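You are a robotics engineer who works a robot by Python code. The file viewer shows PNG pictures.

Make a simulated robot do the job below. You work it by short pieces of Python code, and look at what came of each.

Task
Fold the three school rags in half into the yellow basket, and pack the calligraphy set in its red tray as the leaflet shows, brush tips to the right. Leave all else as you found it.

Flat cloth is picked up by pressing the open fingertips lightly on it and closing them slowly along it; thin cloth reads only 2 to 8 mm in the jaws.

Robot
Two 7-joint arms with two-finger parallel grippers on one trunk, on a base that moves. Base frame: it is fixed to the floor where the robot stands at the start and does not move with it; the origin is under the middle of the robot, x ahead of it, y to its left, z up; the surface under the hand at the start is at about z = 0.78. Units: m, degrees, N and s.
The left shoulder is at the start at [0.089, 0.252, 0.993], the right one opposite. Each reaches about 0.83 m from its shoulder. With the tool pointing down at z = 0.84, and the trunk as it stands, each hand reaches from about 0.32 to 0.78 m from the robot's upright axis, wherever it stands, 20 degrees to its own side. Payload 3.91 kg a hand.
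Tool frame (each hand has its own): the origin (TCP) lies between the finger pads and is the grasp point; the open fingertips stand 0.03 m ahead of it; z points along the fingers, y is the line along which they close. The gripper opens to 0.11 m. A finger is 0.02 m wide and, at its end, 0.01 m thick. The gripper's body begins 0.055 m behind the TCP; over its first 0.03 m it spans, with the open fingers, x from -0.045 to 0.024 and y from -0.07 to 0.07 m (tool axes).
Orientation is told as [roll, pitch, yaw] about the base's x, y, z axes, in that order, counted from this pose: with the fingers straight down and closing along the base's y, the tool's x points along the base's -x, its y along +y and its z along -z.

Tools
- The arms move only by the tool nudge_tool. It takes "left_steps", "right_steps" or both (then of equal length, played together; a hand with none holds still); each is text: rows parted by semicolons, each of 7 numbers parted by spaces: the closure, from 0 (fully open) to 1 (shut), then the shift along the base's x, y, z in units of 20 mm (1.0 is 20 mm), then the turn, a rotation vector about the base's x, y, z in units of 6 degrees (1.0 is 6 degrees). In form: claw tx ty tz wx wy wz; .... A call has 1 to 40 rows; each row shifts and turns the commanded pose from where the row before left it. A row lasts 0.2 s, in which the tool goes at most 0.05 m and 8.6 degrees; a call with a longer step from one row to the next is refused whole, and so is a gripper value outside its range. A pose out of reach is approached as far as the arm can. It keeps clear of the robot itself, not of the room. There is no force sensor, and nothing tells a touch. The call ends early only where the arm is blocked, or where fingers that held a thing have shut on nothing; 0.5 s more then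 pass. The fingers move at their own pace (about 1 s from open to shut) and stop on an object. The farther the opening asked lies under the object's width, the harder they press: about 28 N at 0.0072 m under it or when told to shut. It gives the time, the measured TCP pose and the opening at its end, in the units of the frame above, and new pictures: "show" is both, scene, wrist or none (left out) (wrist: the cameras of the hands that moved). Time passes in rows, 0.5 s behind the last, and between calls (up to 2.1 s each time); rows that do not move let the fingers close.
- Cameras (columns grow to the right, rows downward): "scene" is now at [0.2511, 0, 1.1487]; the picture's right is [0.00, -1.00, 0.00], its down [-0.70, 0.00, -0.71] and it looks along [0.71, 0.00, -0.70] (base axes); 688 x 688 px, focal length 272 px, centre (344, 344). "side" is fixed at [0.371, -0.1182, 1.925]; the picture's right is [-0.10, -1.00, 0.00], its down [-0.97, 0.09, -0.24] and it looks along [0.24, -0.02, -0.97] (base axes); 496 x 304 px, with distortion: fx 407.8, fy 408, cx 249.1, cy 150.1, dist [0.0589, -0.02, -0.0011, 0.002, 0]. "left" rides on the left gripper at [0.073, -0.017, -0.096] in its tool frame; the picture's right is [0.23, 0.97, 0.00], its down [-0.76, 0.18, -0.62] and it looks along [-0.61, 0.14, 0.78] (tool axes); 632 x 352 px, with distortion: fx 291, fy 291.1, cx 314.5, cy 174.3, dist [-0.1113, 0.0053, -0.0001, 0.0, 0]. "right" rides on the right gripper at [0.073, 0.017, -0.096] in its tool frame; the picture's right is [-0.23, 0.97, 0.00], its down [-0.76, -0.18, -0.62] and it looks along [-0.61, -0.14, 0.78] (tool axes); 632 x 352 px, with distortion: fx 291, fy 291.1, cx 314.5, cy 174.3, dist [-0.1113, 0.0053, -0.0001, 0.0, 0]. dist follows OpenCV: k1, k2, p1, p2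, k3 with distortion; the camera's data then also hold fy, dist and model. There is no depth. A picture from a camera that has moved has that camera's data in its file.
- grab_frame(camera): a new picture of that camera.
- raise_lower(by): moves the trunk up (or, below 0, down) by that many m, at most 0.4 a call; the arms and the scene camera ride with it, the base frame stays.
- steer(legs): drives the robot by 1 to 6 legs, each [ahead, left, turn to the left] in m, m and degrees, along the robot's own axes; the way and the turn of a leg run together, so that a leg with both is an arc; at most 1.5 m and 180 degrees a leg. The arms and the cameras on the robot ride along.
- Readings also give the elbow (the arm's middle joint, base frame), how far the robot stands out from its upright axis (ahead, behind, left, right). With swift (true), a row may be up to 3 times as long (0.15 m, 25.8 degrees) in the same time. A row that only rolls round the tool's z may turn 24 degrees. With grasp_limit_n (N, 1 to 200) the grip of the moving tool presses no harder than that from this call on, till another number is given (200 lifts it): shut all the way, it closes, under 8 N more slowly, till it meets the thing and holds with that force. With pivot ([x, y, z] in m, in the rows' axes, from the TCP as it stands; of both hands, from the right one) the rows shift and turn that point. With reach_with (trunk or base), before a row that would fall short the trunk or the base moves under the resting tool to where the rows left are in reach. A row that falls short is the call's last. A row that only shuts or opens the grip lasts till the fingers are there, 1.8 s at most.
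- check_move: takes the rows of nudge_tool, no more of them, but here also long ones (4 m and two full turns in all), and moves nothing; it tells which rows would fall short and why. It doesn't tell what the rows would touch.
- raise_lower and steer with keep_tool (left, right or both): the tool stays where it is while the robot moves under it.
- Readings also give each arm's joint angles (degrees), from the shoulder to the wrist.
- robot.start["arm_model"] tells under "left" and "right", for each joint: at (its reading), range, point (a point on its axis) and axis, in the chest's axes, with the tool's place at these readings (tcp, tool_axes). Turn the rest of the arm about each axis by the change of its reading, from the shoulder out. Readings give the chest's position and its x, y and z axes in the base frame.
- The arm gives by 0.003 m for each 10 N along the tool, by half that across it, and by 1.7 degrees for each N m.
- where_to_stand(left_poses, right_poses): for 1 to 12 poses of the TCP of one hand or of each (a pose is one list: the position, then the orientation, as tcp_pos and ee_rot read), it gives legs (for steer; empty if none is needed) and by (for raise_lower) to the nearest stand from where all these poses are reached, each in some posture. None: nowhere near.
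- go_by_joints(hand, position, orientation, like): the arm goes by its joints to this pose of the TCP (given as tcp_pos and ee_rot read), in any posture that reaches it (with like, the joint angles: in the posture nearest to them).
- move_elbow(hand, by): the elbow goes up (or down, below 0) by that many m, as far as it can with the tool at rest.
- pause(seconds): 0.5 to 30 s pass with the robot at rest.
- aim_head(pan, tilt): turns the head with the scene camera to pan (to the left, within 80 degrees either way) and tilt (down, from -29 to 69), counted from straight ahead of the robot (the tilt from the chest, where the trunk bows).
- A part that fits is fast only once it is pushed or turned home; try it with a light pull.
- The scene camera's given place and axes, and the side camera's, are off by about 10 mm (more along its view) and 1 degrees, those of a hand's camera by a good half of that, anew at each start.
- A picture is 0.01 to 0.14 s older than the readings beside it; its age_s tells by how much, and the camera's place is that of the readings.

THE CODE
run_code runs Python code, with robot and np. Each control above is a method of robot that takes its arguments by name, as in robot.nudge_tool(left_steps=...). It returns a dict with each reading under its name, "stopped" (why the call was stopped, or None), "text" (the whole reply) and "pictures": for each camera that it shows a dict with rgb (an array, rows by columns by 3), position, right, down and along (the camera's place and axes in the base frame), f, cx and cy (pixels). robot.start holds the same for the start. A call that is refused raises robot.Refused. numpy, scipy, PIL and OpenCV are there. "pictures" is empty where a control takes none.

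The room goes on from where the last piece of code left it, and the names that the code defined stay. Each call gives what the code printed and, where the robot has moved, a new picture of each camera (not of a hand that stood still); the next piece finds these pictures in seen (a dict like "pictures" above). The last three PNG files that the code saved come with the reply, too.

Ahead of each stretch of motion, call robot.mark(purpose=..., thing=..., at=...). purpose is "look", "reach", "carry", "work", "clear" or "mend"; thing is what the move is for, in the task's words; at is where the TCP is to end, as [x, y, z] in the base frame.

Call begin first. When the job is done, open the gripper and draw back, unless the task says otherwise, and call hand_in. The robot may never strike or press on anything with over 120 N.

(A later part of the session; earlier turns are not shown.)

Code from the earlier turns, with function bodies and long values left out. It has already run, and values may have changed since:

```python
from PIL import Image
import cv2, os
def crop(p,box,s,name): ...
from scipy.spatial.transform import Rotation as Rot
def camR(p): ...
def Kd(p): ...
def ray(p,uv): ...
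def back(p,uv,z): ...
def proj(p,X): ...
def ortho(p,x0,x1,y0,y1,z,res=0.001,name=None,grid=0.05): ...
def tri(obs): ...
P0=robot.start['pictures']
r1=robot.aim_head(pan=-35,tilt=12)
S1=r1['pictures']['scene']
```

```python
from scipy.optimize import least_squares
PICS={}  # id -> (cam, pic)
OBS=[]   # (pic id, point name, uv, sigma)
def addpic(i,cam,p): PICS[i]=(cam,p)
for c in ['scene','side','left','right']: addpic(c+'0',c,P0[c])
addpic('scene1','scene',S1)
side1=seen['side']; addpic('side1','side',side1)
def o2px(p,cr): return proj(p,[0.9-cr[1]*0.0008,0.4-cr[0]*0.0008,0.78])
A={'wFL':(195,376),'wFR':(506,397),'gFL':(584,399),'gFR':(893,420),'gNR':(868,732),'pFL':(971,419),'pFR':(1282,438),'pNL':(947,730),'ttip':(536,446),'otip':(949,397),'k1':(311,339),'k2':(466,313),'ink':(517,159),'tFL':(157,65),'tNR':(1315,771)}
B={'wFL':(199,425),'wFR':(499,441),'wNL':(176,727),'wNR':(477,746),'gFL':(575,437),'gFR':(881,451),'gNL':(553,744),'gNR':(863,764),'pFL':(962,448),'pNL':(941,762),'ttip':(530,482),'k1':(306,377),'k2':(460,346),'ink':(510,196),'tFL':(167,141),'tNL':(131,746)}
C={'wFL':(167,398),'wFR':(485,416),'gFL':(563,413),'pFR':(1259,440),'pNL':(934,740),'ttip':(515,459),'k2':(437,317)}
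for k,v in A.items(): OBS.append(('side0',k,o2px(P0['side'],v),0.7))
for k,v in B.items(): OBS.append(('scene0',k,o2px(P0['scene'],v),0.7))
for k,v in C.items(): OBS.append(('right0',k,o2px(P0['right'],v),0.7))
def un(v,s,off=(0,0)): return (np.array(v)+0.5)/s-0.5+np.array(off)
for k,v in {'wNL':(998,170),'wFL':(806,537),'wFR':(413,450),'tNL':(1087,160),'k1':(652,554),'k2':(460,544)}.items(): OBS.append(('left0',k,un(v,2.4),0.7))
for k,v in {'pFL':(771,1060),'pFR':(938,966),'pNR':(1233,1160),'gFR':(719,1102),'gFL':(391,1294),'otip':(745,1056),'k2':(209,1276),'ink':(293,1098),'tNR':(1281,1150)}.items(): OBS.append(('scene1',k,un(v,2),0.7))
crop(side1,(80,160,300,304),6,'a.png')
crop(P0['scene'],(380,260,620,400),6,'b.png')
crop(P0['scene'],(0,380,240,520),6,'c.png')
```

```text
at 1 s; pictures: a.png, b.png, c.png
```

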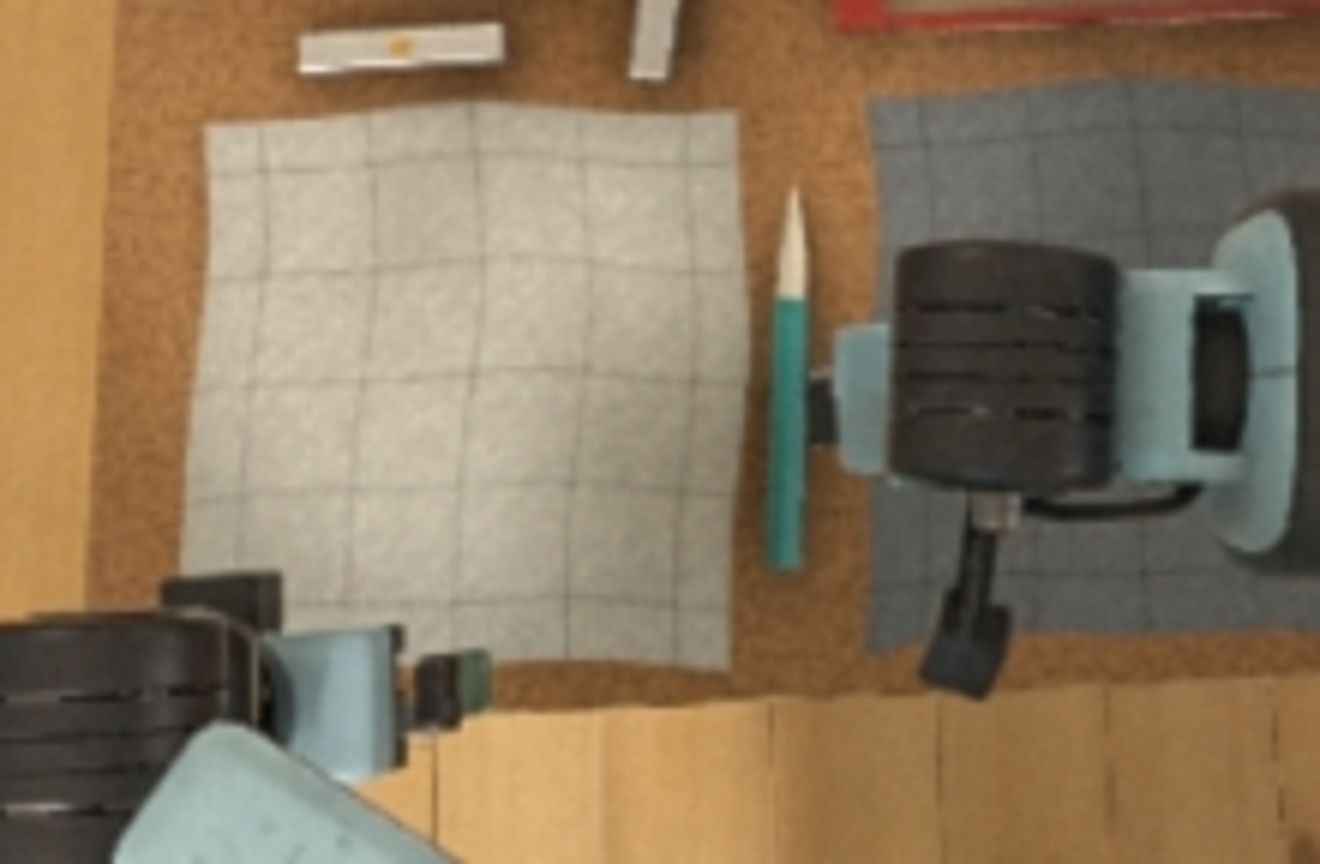

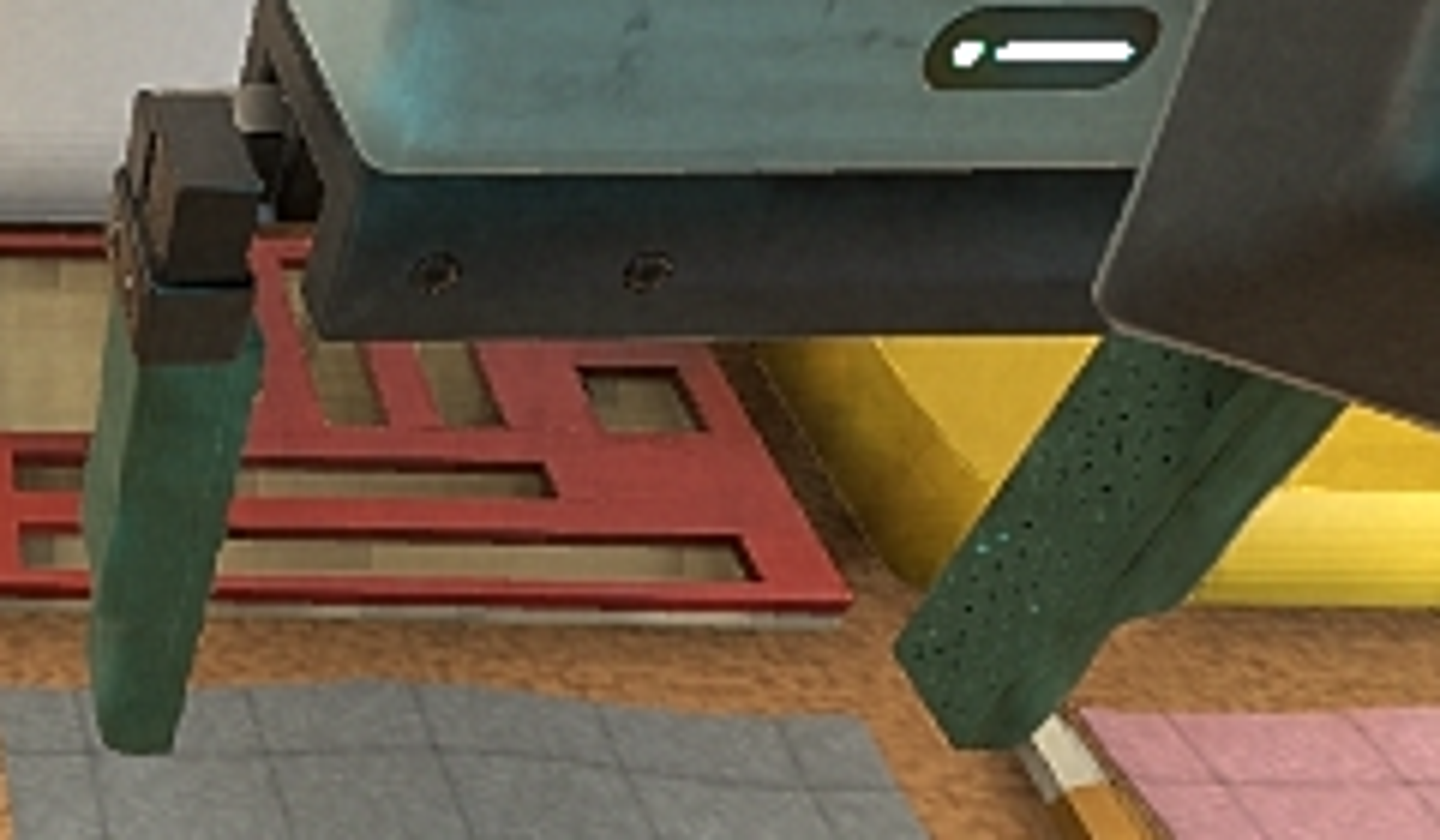

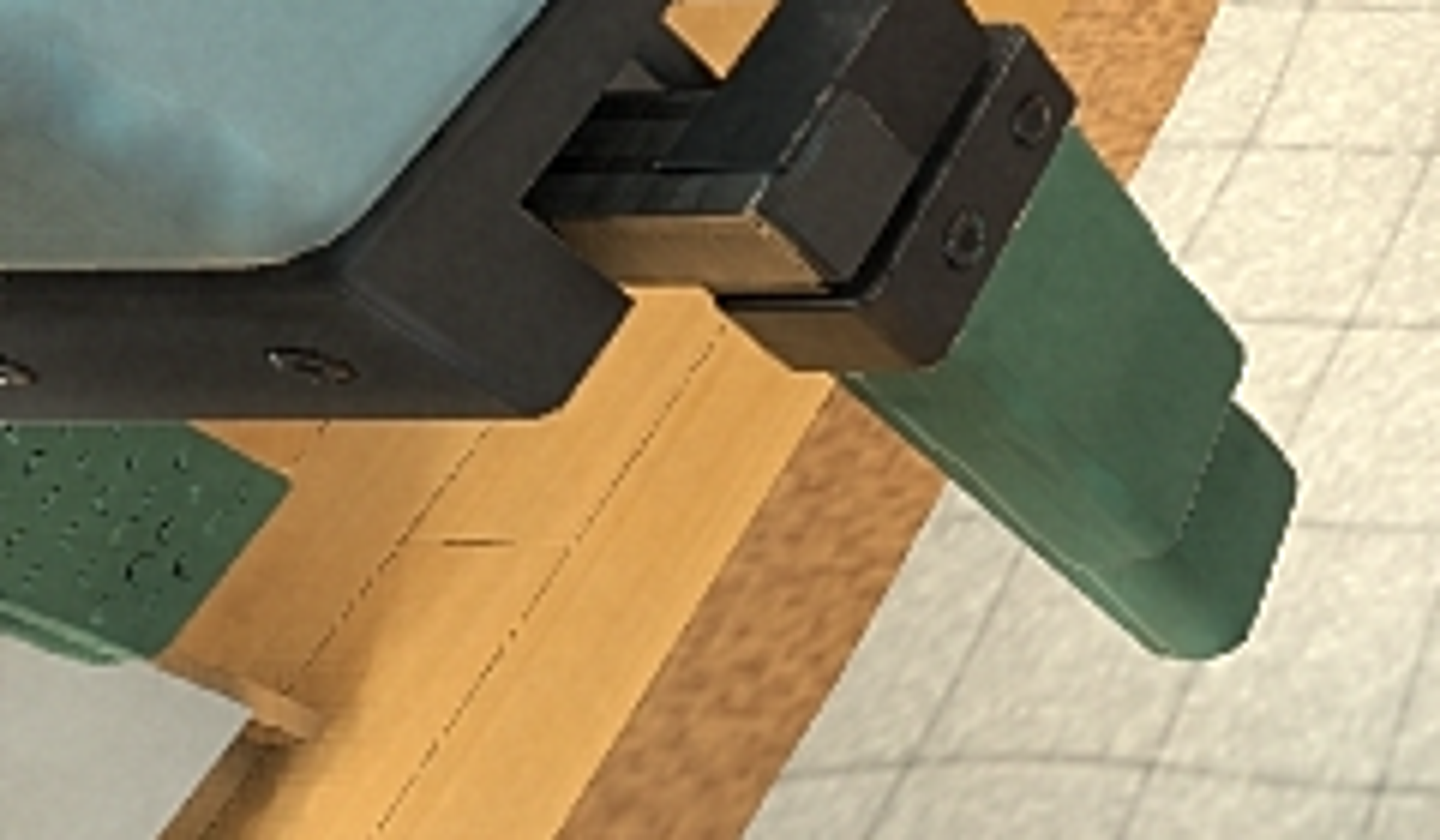

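```python
R0=np.diag([-1.,1,-1])
def toolR(rpy): return Rot.from_euler('xyz',rpy,degrees=True).as_matrix()@R0
def rpyof(R): return Rot.from_matrix(R@R0).as_euler('xyz',degrees=True)
def orth(M):
    u,s,vt=np.linalg.svd(M); return u@vt
STATE={}  # (state,hand)->(pos,R,grip)
def addstate(s,r):
    for h in ['left','right']:
        STATE[(s,h)]=(np.array(r[h+'_tcp_pos']),toolR(r[h+'_ee_rot']),r[h+'_grip_width'])
addstate('0',robot.start)
PSTATE={'left0':'0','right0':'0'}
MT={}
for h in ['left','right']:
    t,R,g=STATE[('0',h)]; p=P0[h]
    MT[h]=(R.T@(p['position']-t), R.T@orth(camR(p).T))
    print(h,MT[h])
# finger obs: (pic, state, hand, sx, sy, uv, sigma)
FOBS=[]
for sx,sy,v in [(-1,-1,(893,652)),(1,-1,(955,749)),(1,1,(172,752))]: FOBS.append(('scene0','0','right',sx,sy,un(v,6,(380,260)),0.7))
for sx,sy,v in [(-1,1,(291,484)),(1,1,(153,658)),(-1,-1,(1299,480))]: FOBS.append(('scene0','0','left',sx,sy,un(v,6,(0,380)),0.9))
for sx,sy,v in [(1,-1,(520,329)),(-1,-1,(555,400)),(1,1,(1090,207)),(-1,1,(1087,295))]: FOBS.append(('right0','0','right',sx,sy,un(v,2.4),1.0))
for sx,sy,v in [(1,-1,(463,224)),(-1,-1,(465,308)),(1,1,(1011,346)),(-1,1,(973,413))]: FOBS.append(('left0','0','left',sx,sy,un(v,2.4),1.0))
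for sx,sy,v in [(-1,-1,(654,1146)),(1,-1,(680,1181))]: FOBS.append(('scene1','0','right',sx,sy,un(v,2),1.0))
for k,v in {'wNR':(730,669),'gNL':(866,653)}.items(): OBS.append(('side0',k,un(v,6,(80,160)),0.5))
ZOFF={k:0.002 for k in ['wFL','wFR','wNL','wNR','gFL','gFR','gNL','gNR','pFL','pFR','pNL','pNR']}
ZOFF.update({'tFL':0,'tNL':0,'tNR':0})
SOL={'mount':{c:np.zeros(6) for c in ['scene','side','left','right']},'tool':{},'pic':{},'pts':{},'g':np.array([0.78,0.009,0.03])}
def rv(v): return cv2.Rodrigues(np.asarray(v,float))[0]
def fix(p,cam,sol=None,terr=None,perr=None):
    sol=sol or SOL
    m=sol['mount'][cam]; Rn=orth(camR(p).T); t=np.array(p['position'],float)
    R=Rn@rv(m[3:]); t2=t+Rn@m[:3]
    if terr is not None:
        Rt=Rn@MT[cam][1].T; tt=t-Rt@MT[cam][0]
        dR=rv(terr[3:]); R=dR@R; t2=tt+terr[:3]+dR@(t2-tt)
    if perr is not None:
        R=rv(perr[3:])@R; t2=t2+perr[:3]
    q=dict(p); q['position']=t2; q['right'],q['down'],q['along']=R.T
    return q
def cpic(i,sol=None):
    sol=sol or SOL
    cam,p=PICS[i]
    if cam in('left','right'): return fix(p,cam,sol,terr=sol['tool'].get((PSTATE[i],cam)))
    return fix(p,cam,sol,perr=sol['pic'].get(i))
def solve(verbose=True):
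    pids=sorted({o[0] for o in OBS}|{o[0] for o in FOBS})
    tk=sorted({(PSTATE[i],PICS[i][0]) for i in pids if PICS[i][0] in('left','right')}|{(o[1],o[2]) for o in FOBS})
    pk=[i for i in pids if PICS[i][0]=='scene']
    names=sorted({o[1] for o in OBS})
    for n in names:
        if n not in SOL['pts']:
            ob=[(cpic(o[0]),o[2]) for o in OBS if o[1]==n]
            SOL['pts'][n]=back(ob[0][0],ob[0][1],0.785) if (n in ZOFF or len(ob)<2) else tri(ob)[0]
    cams=['scene','side','left','right']
    x0=np.concatenate([SOL['mount'][c] for c in cams]+[SOL['tool'].get(k,np.zeros(6)) for k in tk]+[SOL['pic'].get(k,np.zeros(6)) for k in pk]+[SOL['pts'][n] for n in names]+[SOL['g']])
    def unpack(x):
        s={'mount':{},'tool':{},'pic':{},'pts':{}}; j=0
        for c in cams: s['mount'][c]=x[j:j+6]; j+=6
        for k in tk: s['tool'][k]=x[j:j+6]; j+=6
        for k in pk: s['pic'][k]=x[j:j+6]; j+=6
        for n in names: s['pts'][n]=x[j:j+3]; j+=3
        s['g']=x[j:]; return s
    d=np.pi/180
    byp={i:[o for o in OBS if o[0]==i] for i in pids}; fbyp={i:[o for o in FOBS if o[0]==i] for i in pids}
    def res(x,rep=False):
        s=unpack(x); out=[]
        for i in pids:
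            q=cpic(i,s); X=[s['pts'][o[1]] for o in byp[i]]; U=[o[2] for o in byp[i]]; sg=[o[3] for o in byp[i]]
            for o in fbyp[i]:
                t,R,g=STATE[(o[1],o[2])]; e=s['tool'][(o[1],o[2])]
                X.append(t+e[:3]+rv(e[3:])@R@np.array([o[3]*s['g'][1],o[4]*g/2,s['g'][2]])); U.append(o[5]); sg.append(o[6])
            e=proj(q,X).reshape(-1,2)-np.array(U)
            if rep:
                nm=[o[1] for o in byp[i]]+['f%s%d%d'%(o[2][0],o[3],o[4]) for o in fbyp[i]]
                print(i,len(e),'rms %.2f'%np.sqrt((e**2).mean()),[(n,tuple(np.round(a,1))) for n,a in zip(nm,e) if np.abs(a).max()>1.5][:8])
            e=(e/np.array(sg)[:,None]).ravel()
            out.append(np.sign(e)*np.sqrt(2*4*(np.sqrt(1+e*e/4)-1)))
        for c in cams:
            k=1 if c in('scene','side') else 0.55
            out.append(s['mount'][c]/(k*np.array([.007,.007,.012,.8*d,.8*d,.8*d])))
        for k in tk: out.append(s['tool'][k]/np.array([.0025]*3+[.3*d]*3))
        for k in pk: out.append(s['pic'][k]/np.array([.001]*3+[.15*d]*3))
        out.append([(s['pts'][n][2]-s['g'][0]-ZOFF[n])/0.001 for n in names if n in ZOFF])
        out.append([(s['g'][0]-0.78)/0.01,(s['g'][1]-0.009)/0.002,(s['g'][2]-0.03)/0.001])
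        return np.concatenate(out)
    r=least_squares(res,x0,x_scale=0.01,method='lm')
    s=unpack(r.x)
    for k in ['mount','tool','pic','pts']: SOL[k].update(s[k])
    SOL['g']=s['g']
    if verbose:
        res(r.x,True)
        for c in cams: print(c,SOL['mount'][c][:3]*1000,SOL['mount'][c][3:]/d)
        for k in tk: print(k,SOL['tool'][k][:3]*1000,SOL['tool'][k][3:]/d)
        print('g',SOL['g'], 'sd', np.sqrt(np.diag(np.linalg.inv(r.jac.T@r.jac))[-3:]))
solve()
for n,v in SOL['pts'].items(): print(n,v)
```

```text
left (array([ 0.0727, -0.0163, -0.0948]), array([[ 0.229 , -0.7619, -0.6059],
       [ 0.9734,  0.1783,  0.1436],
       [-0.0014, -0.6227,  0.7825]]))
right (array([ 0.0725,  0.0164, -0.0958]), array([[-0.2256, -0.7623, -0.6066],
       [ 0.9742, -0.1774, -0.1394],
       [-0.0014, -0.6224,  0.7827]]))
left0 10 rms 0.43 []
right0 11 rms 0.30 []
scene0 22 rms 1.40 [('fl-1-1', (np.float64(-8.9), np.float64(-0.3)))]
scene1 11 rms 0.52 []
side0 17 rms 0.36 []
scene [ 6.4424 -9.4163  5.3485] [ 0.878  -0.6069  0.3301]
side [-1.2198  2.5963 12.0932] [-0.5434 -0.1511 -0.4329]
left [ 0.6429 -0.242   4.5347] [ 0.0352  0.5247 -0.3763]
right [-7.2107  0.9497  9.4591] [-0.1632 -0.5577  0.3319]
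('0', 'left') [-2.8127 -2.3218 -1.6798] [0.515  0.1069 0.1242]
('0', 'right') [-2.6466  1.1575  4.4416] [-0.0723 -0.0343 -0.1893]
g [0.7829 0.0092 0.0293] sd [0.0032 0.0002 0.0009]
gFL [ 0.5678 -0.0629  0.785 ]
gFR [ 0.5535 -0.306   0.785 ]
gNL [ 0.3217 -0.045   0.785 ]
gNR [ 0.3059 -0.2898  0.785 ]
ink [ 0.7507 -0.0107  0.7962]
k1 [0.6087 0.1489 0.7977]
k2 [0.6309 0.028  0.7983]
otip [ 0.5693 -0.3489  0.7923]
pFL [ 0.5568 -0.3695  0.7855]
pFR [ 0.5412 -0.6121  0.7849]
pNL [ 0.3077 -0.3512  0.7847]
pNR [ 0.2946 -0.5959  0.7849]
tFL [0.8255 0.2744 0.7826]
tNL [0.3203 0.296  0.7829]
tNR [ 0.276  -0.6408  0.7824]
ttip [ 0.5293 -0.0266  0.7898]
wFL [0.5823 0.2429 0.7852]
wFR [ 0.567  -0.0022  0.785 ]
wNL [0.3353 0.2579 0.7849]
wNR [0.3202 0.0155 0.7849]
at 1 s; pictures: none, as the robot has not moved
```

```python
FOBS=[o for o in FOBS if not(o[0]=='scene0' and o[2]=='left' and o[3]==-1 and o[4]==-1)]
solve()
for n,v in SOL['pts'].items(): print(n,v)
ZT=SOL['g'][0]
sd=cpic('side0'); s0=cpic('scene0'); s1=cpic('scene1'); rr=cpic('right0')
print('shelf FL top',tri([(s0,(311,164)),(s1,un((126,819),2)),(sd,un((497,296),3))]))
print('shelf FR top', back(sd,un((1120,268),3),1.045))
# floor points of right wall
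print('door frame foot',back(sd,un((1335,622),3),0), back(sd,un((1290,325),3),0))
crop(S1,(310,400,480,540),8,'a.png')
crop(P0['side'],(300,70,496,200),7,'b.png')
ortho(cpic('side1'),0.25,0.9,-0.7,0.4,ZT,0.0008,'c.png')
```

```text
left0 10 rms 0.35 []
right0 11 rms 0.29 []
scene0 21 rms 0.31 []
scene1 11 rms 0.51 []
side0 17 rms 0.35 []
scene [ 8.4555 -9.7208  4.8691] [ 0.9102 -0.7968  0.3665]
side [0.3994 2.7147 6.6409] [-0.4307 -0.2032 -0.5341]
left [ 0.6385 -0.2977  4.1886] [ 0.0438  0.5468 -0.407 ]
right [-7.4055  0.728   9.6856] [-0.205  -0.4728  0.3087]
('0', 'left') [-2.617   0.5338 -3.0293] [0.222  0.0878 0.0244]
('0', 'right') [-2.5686 -0.1171  4.5561] [-0.071  -0.0575 -0.1366]
g [0.7807 0.0092 0.0295] sd [0.0032 0.0002 0.0009]
gFL [ 0.5697 -0.0634  0.7828]
gFR [ 0.5558 -0.3081  0.7828]
gNL [ 0.3219 -0.046   0.7828]
gNR [ 0.3064 -0.2922  0.7828]
ink [ 0.7538 -0.0103  0.7944]
k1 [0.611  0.1504 0.795 ]
k2 [0.6336 0.0286 0.7957]
otip [ 0.5717 -0.3513  0.7902]
pFL [ 0.5591 -0.3719  0.7832]
pFR [ 0.5439 -0.6162  0.7827]
pNL [ 0.3085 -0.3539  0.7824]
pNR [ 0.2957 -0.6001  0.7827]
tFL [0.8291 0.2773 0.7804]
tNL [0.32   0.298  0.7808]
tNR [ 0.2772 -0.6453  0.7802]
ttip [ 0.5307 -0.027   0.7879]
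wFL [0.5838 0.2448 0.783 ]
wFR [ 0.569  -0.0021  0.7826]
wNL [0.3352 0.2598 0.7827]
wNR [0.3202 0.0149 0.7827]
shelf FL top (array([0.7015, 0.0384, 1.0747]), [array([ 0.2, -1.1]), array([0. , 1.2]), array([-0.2, -0.1])])
shelf FR top [ 0.6942 -0.4263  1.045 ]
door frame foot [ 0.4783 -1.0295 -0.    ] [ 0.9592 -1.0517  0.    ]
at 1 s; pictures: a.png, b.png, c.png
```

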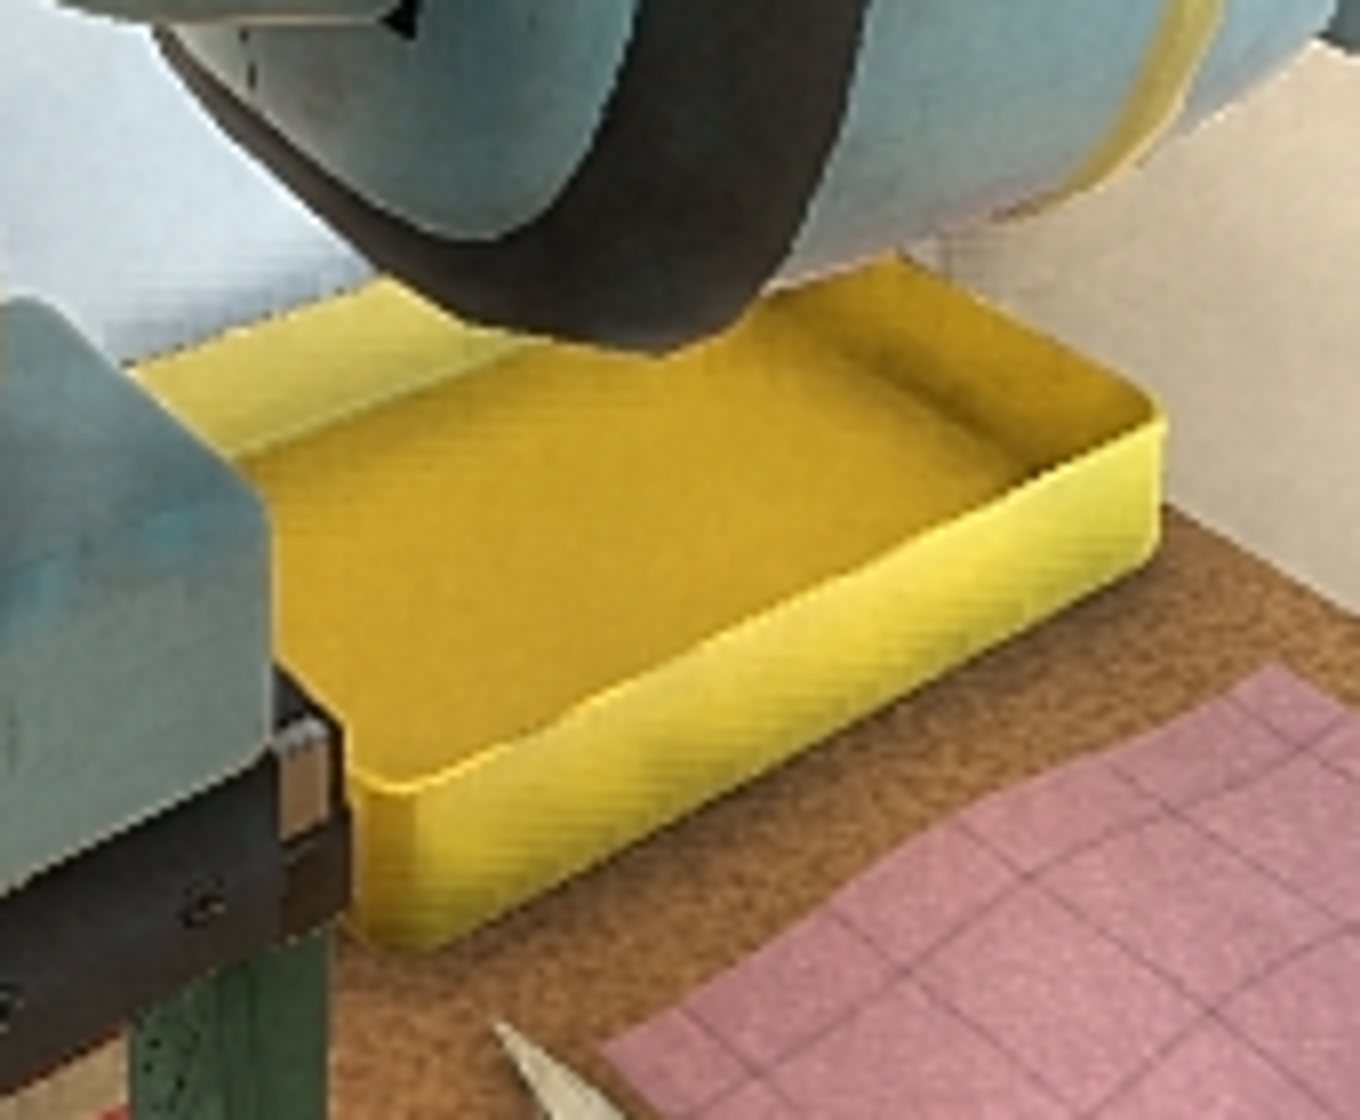

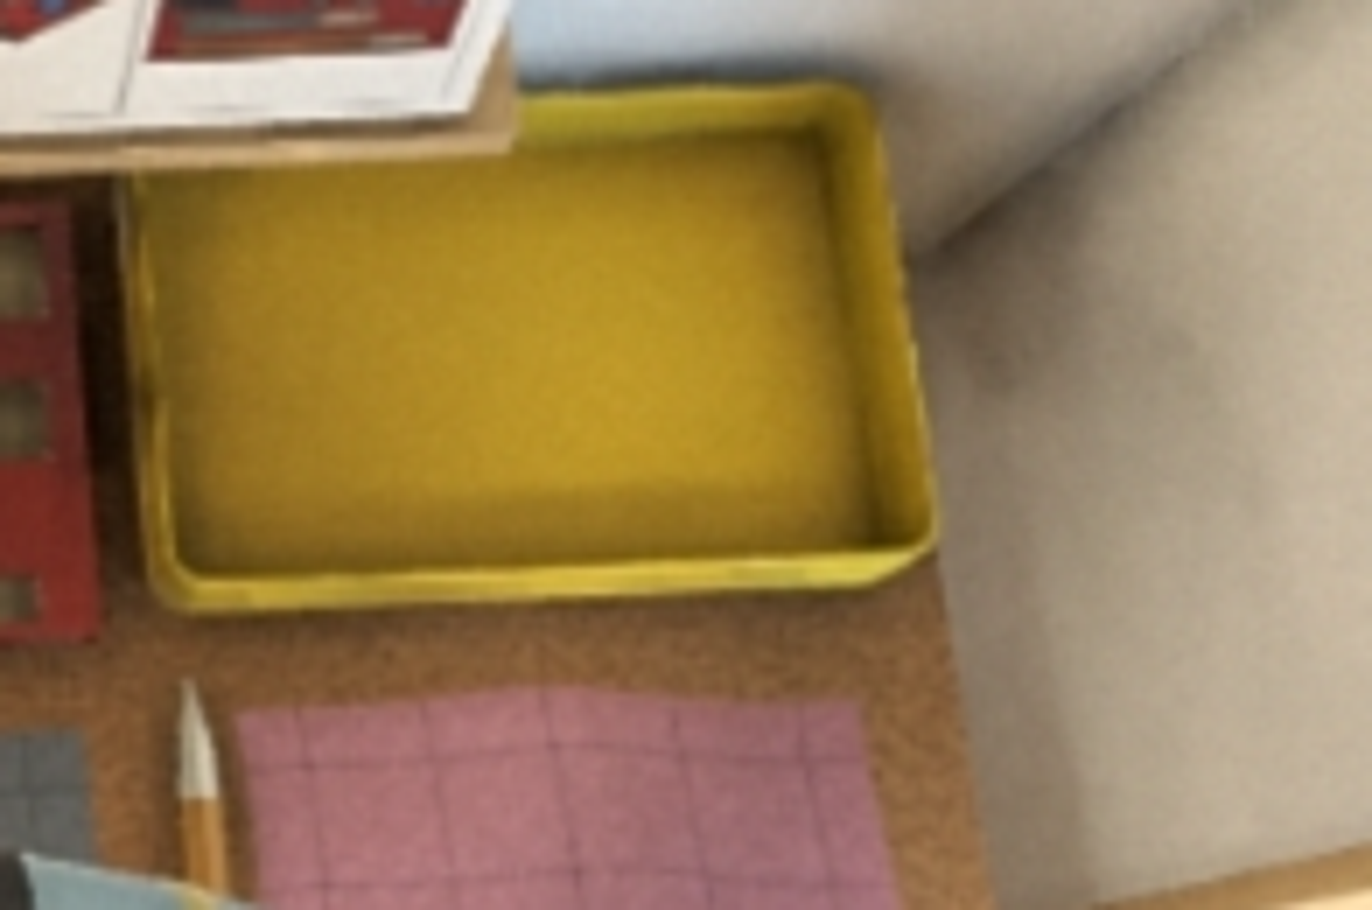

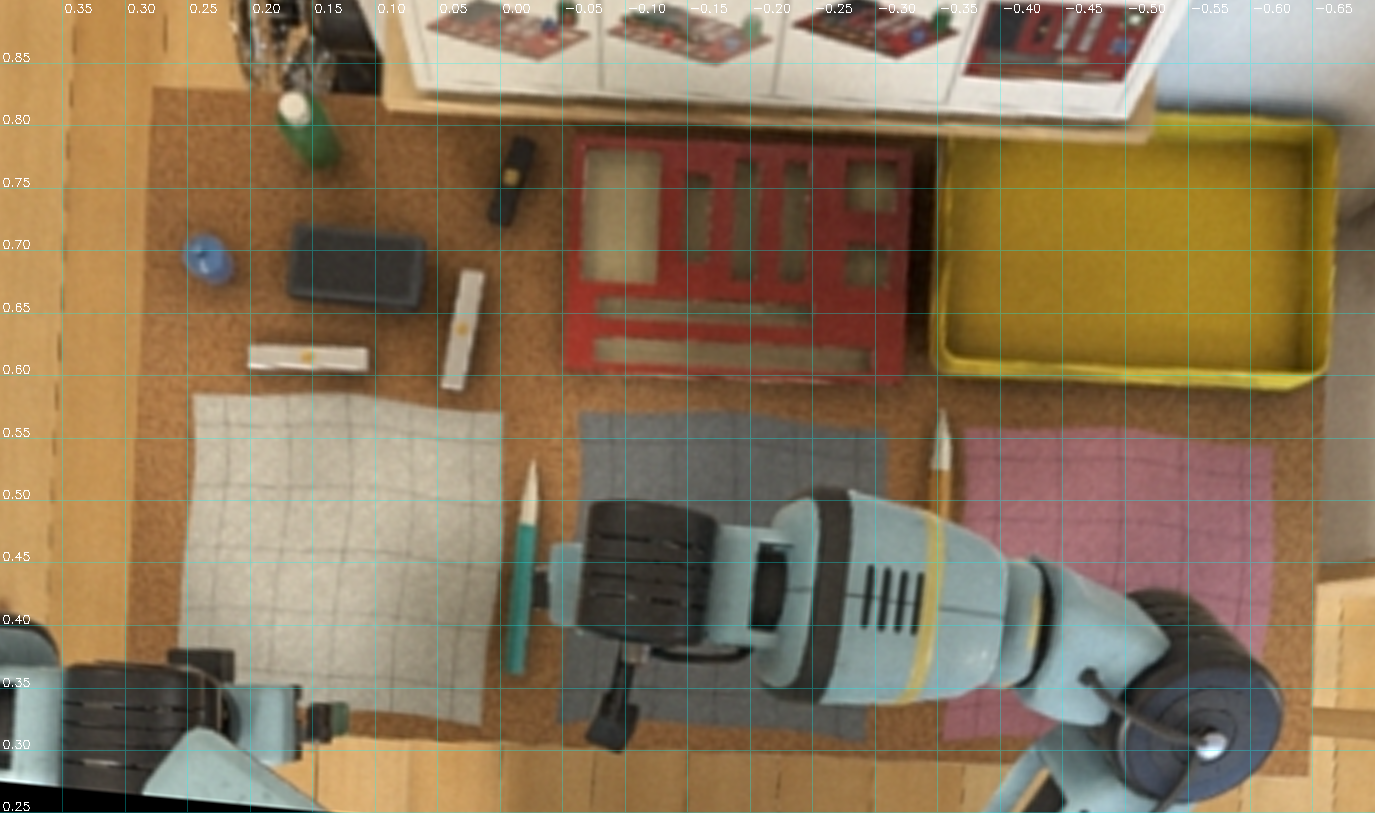

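```python
def vline(obs):
    A=[];b=[]
    for p,uv in obs:
        r=ray(p,uv)[0]; n=np.array([-r[1],r[0]]); n/=np.linalg.norm(n); A.append(n); b.append(n@p['position'][:2])
    return np.linalg.lstsq(np.array(A),np.array(b),rcond=None)[0]
print('corner',vline([(s1,un((893,10),2)),(s1,un((876,540),2)),(sd,un((1300,318),3)),(sd,un((1480,175),3))]))
print('door far edge',vline([(s1,un((1200,5),2)),(s1,un((1066,1010),2)),(sd,un((1340,610),3)),(sd,un((1480,573),3))]))
print('door near edge',vline([(s1,un((1272,5),2)),(s1,un((1115,1030),2)),(sd,un((1345,640),3)),(sd,un((1480,615),3))]))
print('rim NL',tri([(s1,un((390,790),8,(310,400))),(sd,un((185,570),7,(300,70)))]))
print('rim NR',tri([(s1,un((1163,415),8,(310,400))),(sd,un((930,540),7,(300,70)))]))
print('rim FR',tri([(s1,un((897,255),8,(310,400))),(sd,un((866,92),7,(300,70)))]))
print('floor FR',back(sd,un((825,122),7,(300,70)),ZT+0.003))
print('foot NL, NR',back(sd,un((185,612),7,(300,70)),ZT),back(sd,un((880,585),7,(300,70)),ZT))
print('shelf FR top', back(sd,un((513,140),7,(300,70)),1.075))
def pose(R,p): return list(map(float,p))+list(map(float,rpyof(R)))
def Rz(a): return Rot.from_euler('z',a,degrees=True).as_matrix()
def Rx(a): return Rot.from_euler('x',a,degrees=True).as_matrix()
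def Ry(a): return Rot.from_euler('y',a,degrees=True).as_matrix()
TH=-3.0
RL=Rz(TH)@Rx(-10)@Rz(90)@R0; RR=Rz(TH)@Rx(10)@Rz(-90)@R0
print(RL,RR)
for nm,(x,y) in {'white':(0.452,0.13),'gray':(0.44,-0.177),'pink':(0.427,-0.485),'basket':(0.72,-0.495),'basketn':(0.63,-0.495)}.items():
    print(nm,robot.where_to_stand(left_poses=[pose(RL,(x,y+0.1,0.81))],right_poses=[pose(RR,(x,y-0.1,0.81))])['text'])
```

```text
corner [ 0.7533 -0.7246]
door far edge [ 0.455  -0.7244]
door near edge [ 0.4313 -0.8117]
rim NL (array([ 0.6082, -0.348 ,  0.8279]), [array([ 0.5, -0. ]), array([-0.3, -0.2])])
rim NR (array([ 0.5954, -0.6354,  0.8279]), [array([0.3, 0. ]), array([-0.2, -0.2])])
rim FR (array([ 0.7721, -0.6805,  0.7916]), [array([-9.6, -1.2]), array([7.7, 6.5])])
floor FR [ 0.7855 -0.6471  0.7837]
foot NL, NR [ 0.6006 -0.3565  0.7807] [ 0.5878 -0.6352  0.7807]
shelf FR top [ 0.6818 -0.4152  1.075 ]
[[-0.0515 -0.9986 -0.0091]
 [-0.9835  0.0523 -0.1734]
 [ 0.1736 -0.     -0.9848]] [[ 0.0515  0.9986  0.0091]
 [ 0.9835 -0.0523  0.1734]
 [ 0.1736  0.     -0.9848]]
white legs: []
by: 0.0
gray legs: []
by: 0.1
pink legs: [[0.075, -0.225, 0.0]]
by: 0.1
basket legs: [[0.225, -0.3, 0.0], [0.0, 0.0, -15.0]]
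by: 0.1
basketn legs: [[0.15, -0.3, 0.0]]
by: 0.0
at 1 s; pictures: scene, side
```

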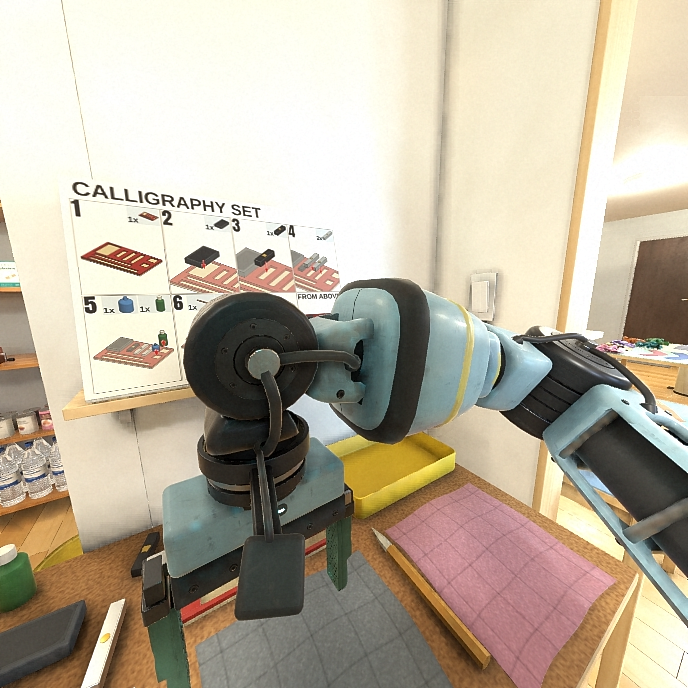

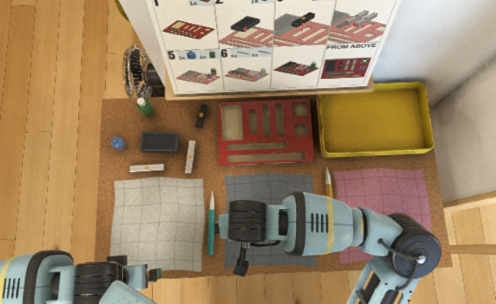

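```python
AM=robot.start['arm_model']
def fk(h,q,chest_p,chest_R):
    m=AM[h]; R=np.eye(3); t=np.zeros(3); pts=[]; axs=[]
    for i in range(7):
        p=np.array(m['point'][i]); a=np.array(m['axis'][i]); a=a/np.linalg.norm(a)
        pts.append(R@p+t); axs.append(R@a)
        Ri=rv(a*np.radians(q[i]-m['at'][i]))
        t=R@(p-Ri@p)+t; R=R@Ri
    tcp=R@np.array(m['tcp'])+t; TR=R@orth(np.array(m['tool_axes']).T)
    W=lambda v: chest_p+chest_R@v
    return W(tcp),chest_R@TR,np.array([W(p) for p in pts]),np.array([chest_R@a for a in axs])
def chest(r): return np.array(r['chest position']),orth(np.array(r['chest axes']).T)
cp,cR=chest(robot.start)
for h in['left','right']:
    o=fk(h,robot.start[h+'_joint angles'],cp,cR); print(o[0],rpyof(o[1])); print(o[2])
def rowstr(g,dp,dr): return '%.4f %.4f %.4f %.4f %.4f %.4f %.4f'%(g,*(np.array(dp)/0.02),*(np.degrees(dr)/6))
def one(h,r,p,R,g=0):
    return rowstr(g,np.array(p)-np.array(r[h+'_tcp_pos']),Rot.from_matrix(R@toolR(r[h+'_ee_rot']).T).as_rotvec())
c=robot.check_move(left_steps=one('left',r1,(0.457,0.23,0.85),RL),right_steps=one('right',r1,(0.447,0.03,0.85),RR))
print(c)
ortho(cpic('side1'),0.55,0.85,-0.72,-0.3,0.828,0.0004,'c.png')
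```

```text
[0.3357 0.1466 0.9969] [-0.4989 -0.3536 -0.0423]
[[0.0894 0.1821 0.9927]
 [0.0894 0.2521 0.9927]
 [0.1574 0.3176 1.025 ]
 [0.3304 0.4485 1.1151]
 [0.3486 0.3534 1.1496]
 [0.3345 0.1483 1.1869]
 [0.3349 0.1478 1.1318]]
[ 0.418  -0.1159  0.9904] [0.0223 0.3096 0.0474]
[[ 0.0894 -0.1819  0.9927]
 [ 0.0894 -0.2519  0.9927]
 [ 0.1652 -0.3071  1.0269]
 [ 0.3558 -0.4112  1.1164]
 [ 0.3939 -0.3205  1.1459]
 [ 0.4191 -0.116   1.1803]
 [ 0.4188 -0.1159  1.1253]]
{'stopped': None, 'text': 'every row is in reach', 'every row is in reach': '', 'pictures': {}}
at 1 s; pictures: scene, side, c.png
```

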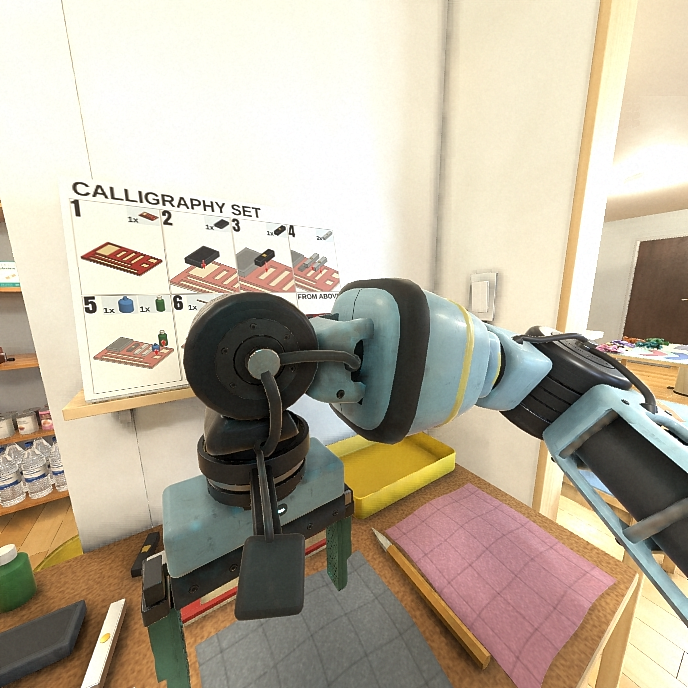

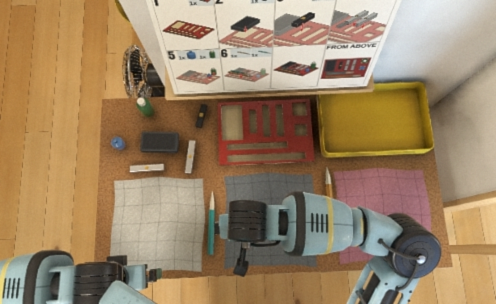

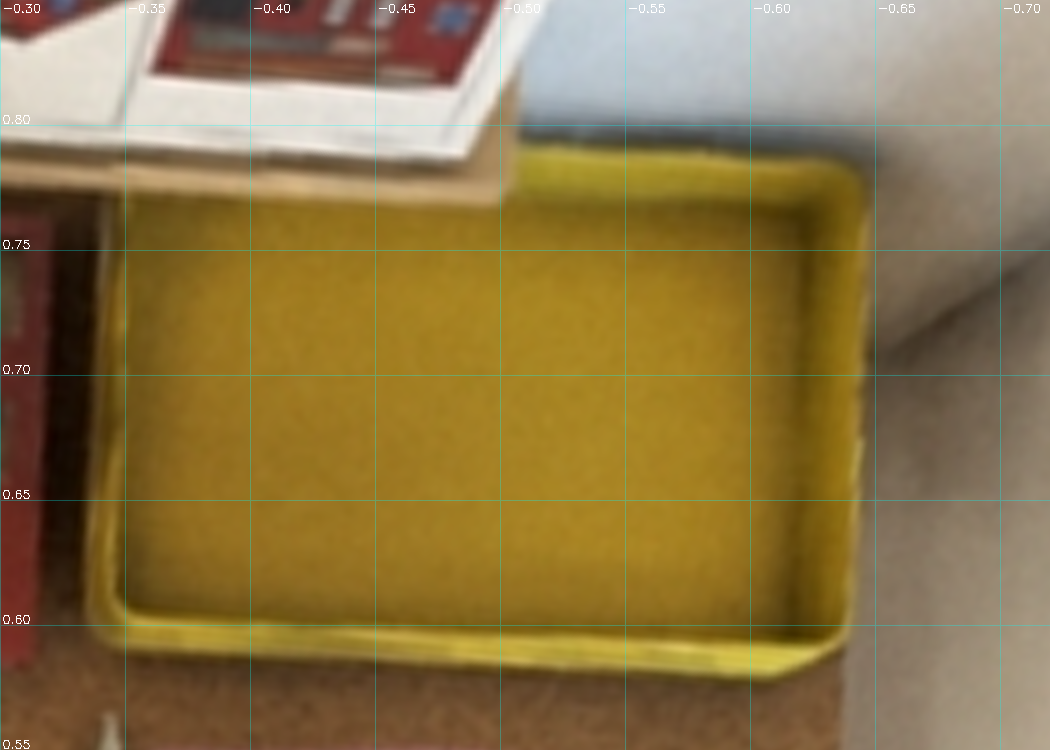

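```python
t,R,g=STATE[('0','right')]
for a,b in [((470,1238),(920,672)),((605,1228),(990,698)),((492,1070),(940,590)),((607,1068),(1012,610))]:
    X,e=tri([(s1,un(a,2)),(cpic('side1'),un(b,6,(80,160)))]); print('cam housing',R.T@(X-t),e)
def ik(h,p,R,q0,cp,cR,qpref=None,iters=60,kn=0.0):
    lim=np.array(AM[h]['range']); q=np.array(q0,float)
    for it in range(iters):
        t,Rt,pts,ax=fk(h,q,cp,cR)
        e=np.r_[np.array(p)-t,0.3*Rot.from_matrix(R@Rt.T).as_rotvec()]
        if np.linalg.norm(e)<2e-4 and (kn==0 or it>20): break
        J=np.array([np.r_[np.cross(ax[i],t-pts[i]),0.3*ax[i]] for i in range(7)]).T
        w=np.ones(7)
        for _ in range(3):
            Jw=J*w; Jp=Jw.T@np.linalg.inv(Jw@Jw.T+1e-4*np.eye(6)); dq=w*(Jp@e)
            if kn: dq+=w*((np.eye(7)-Jp@Jw)@(kn*np.radians(np.array(qpref)-q)))
            dq=np.degrees(dq); m=np.abs(dq).max()
            if m>10: dq*=10/m
            hit=((q+dq<lim[:,0]+2)&(dq<0))|((q+dq>lim[:,1]-2)&(dq>0))
            if not (hit&(w>0)).any(): break
            w[hit]=0
        q=np.clip(q+dq,lim[:,0]+2,lim[:,1]-2)
    return q,np.linalg.norm(e),pts
def track(h,q,poses,cp,cR,n=8,pr=True):
    t,R,_,_=fk(h,q,cp,cR)
    for nm,p,R2 in poses:
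        w=Rot.from_matrix(R2@R.T).as_rotvec(); mx=0
        for s in np.linspace(0,1,n+1)[1:]:
            q,e,pts=ik(h,t+s*(np.array(p)-t),rv(w*s)@R,q,cp,cR); mx=max(mx,e)
        t,R=np.array(p),R2
        if pr: print(h,nm,np.round(q),'err %.3f'%mx,'elbow',np.round(pts[3],2),'wrist',np.round(pts[5],2))
    return q
def basechest(x,y,hd,cp0=cp,cR0=cR): return Rz(hd)@cp0+[x,y,0],Rz(hd)@cR0
def ragR(h,tilt=0,lean=10,th=TH):
    s=1 if h=='left' else -1
    return Rz(th)@Ry(-tilt)@Rx(-s*lean)@Rz(s*90)@R0
Q={}
for h,s in[('left',1),('right',-1)]:
    q=track(h,robot.start[h+'_joint angles'],[('white',(0.452+s*.007,0.13+s*0.1,0.81),ragR(h)),('up',(0.5,0.0+s*0.1,0.96),ragR(h,20))],cp,cR)
    c2,R2=basechest(0.08,-0.25,0)
    track(h,q,[('rim',(0.6,-0.49+s*.1,0.95),ragR(h,45)),('far',(0.735,-0.495+s*.1,0.91),ragR(h,55)),('end',(0.66,-0.495+s*.1,0.83),ragR(h,30)),('out',(0.58,-0.45+s*.1,0.92),ragR(h,20)),('gray',(0.44,-0.177+s*.1,0.81),ragR(h)),('pink',(0.427,-0.485+s*.1,0.81),ragR(h))],c2,R2)
```

```text
cam housing [ 0.0902  0.0338 -0.1168] [array([ 2. , -0.9]), array([-0.3, -0. ])]
cam housing [ 0.0997  0.013  -0.113 ] [array([ 3.5, -0.9]), array([-0.6, -0.2])]
cam housing [ 0.066   0.0244 -0.1235] [array([-0.9,  0.3]), array([0.2, 0. ])]
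cam housing [ 0.0742  0.0021 -0.1179] [array([-1.3,  0.2]), array([0.3, 0.1])]
left white [133.  58. -98. 120. -82.  78. -32.] err 0.000 elbow [0.29 0.52 1.01] wrist [0.46 0.26 1.  ]
left up [148.  37. -89. 115. -85.  81. -15.] err 0.000 elbow [0.35 0.43 1.1 ] wrist [0.44 0.14 1.14]
left rim [ 149.   -3.  -96.   96. -114.   76.    9.] err 0.000 elbow [ 0.48 -0.04  1.12] wrist [ 0.47 -0.35  1.08]
left far [ 141.   -7. -105.   74. -128.   61.    0.] err 0.000 elbow [ 0.49 -0.06  1.07] wrist [ 0.58 -0.35  1.02]
left end [ 135.   -6. -101.   78. -108.   66.   -5.] err 0.000 elbow [ 0.49 -0.06  1.04] wrist [ 0.57 -0.36  0.99]
left out [143.   4. -91.  94. -92.  78.  -3.] err 0.000 elbow [ 0.49 -0.01  1.09] wrist [ 0.52 -0.31  1.1 ]
left gray [133.  55. -97. 140. -87.  76.  -9.] err 0.000 elbow [0.38 0.26 1.02] wrist [ 0.44 -0.04  1.  ]
left pink [132.  -4. -94. 105. -88.  75.  16.] err 0.000 elbow [ 0.5  -0.05  1.02] wrist [ 0.43 -0.35  1.  ]
right white [ 140.   14. -104.  106.  -80.   66.    3.] err 0.000 elbow [ 0.41 -0.3   1.07] wrist [ 0.44 -0.    1.  ]
right up [ 157.   36. -100.  115.  -82.   74.   -9.] err 0.000 elbow [ 0.34 -0.42  1.14] wrist [ 0.43 -0.13  1.14]
right rim [ 158.   80. -106.  129. -106.   63.  -37.] err 0.000 elbow [ 0.25 -0.83  1.03] wrist [ 0.47 -0.62  1.08]
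right far [ 146.   66. -111.  107. -123.   41.  -32.] err 0.000 elbow [ 0.33 -0.79  1.04] wrist [ 0.58 -0.62  1.02]
right end [ 146.   68. -115.  111. -101.   54.  -43.] err 0.000 elbow [ 0.32 -0.8   1.03] wrist [ 0.56 -0.62  0.99]
right out [ 159.   68. -109.  121.  -84.   74.  -36.] err 0.000 elbow [ 0.3  -0.8   1.07] wrist [ 0.51 -0.58  1.1 ]
right gray [ 146.   22. -107.  129.  -85.   62.   17.] err 0.000 elbow [ 0.47 -0.6   1.09] wrist [ 0.44 -0.31  1.  ]
right pink [ 167.   89. -130.  139.  -83.   82.  -37.] err 0.012 elbow [ 0.2  -0.83  1.  ] wrist [ 0.43 -0.62  1.  ]
at 1 s; pictures: none, as the robot has not moved
```

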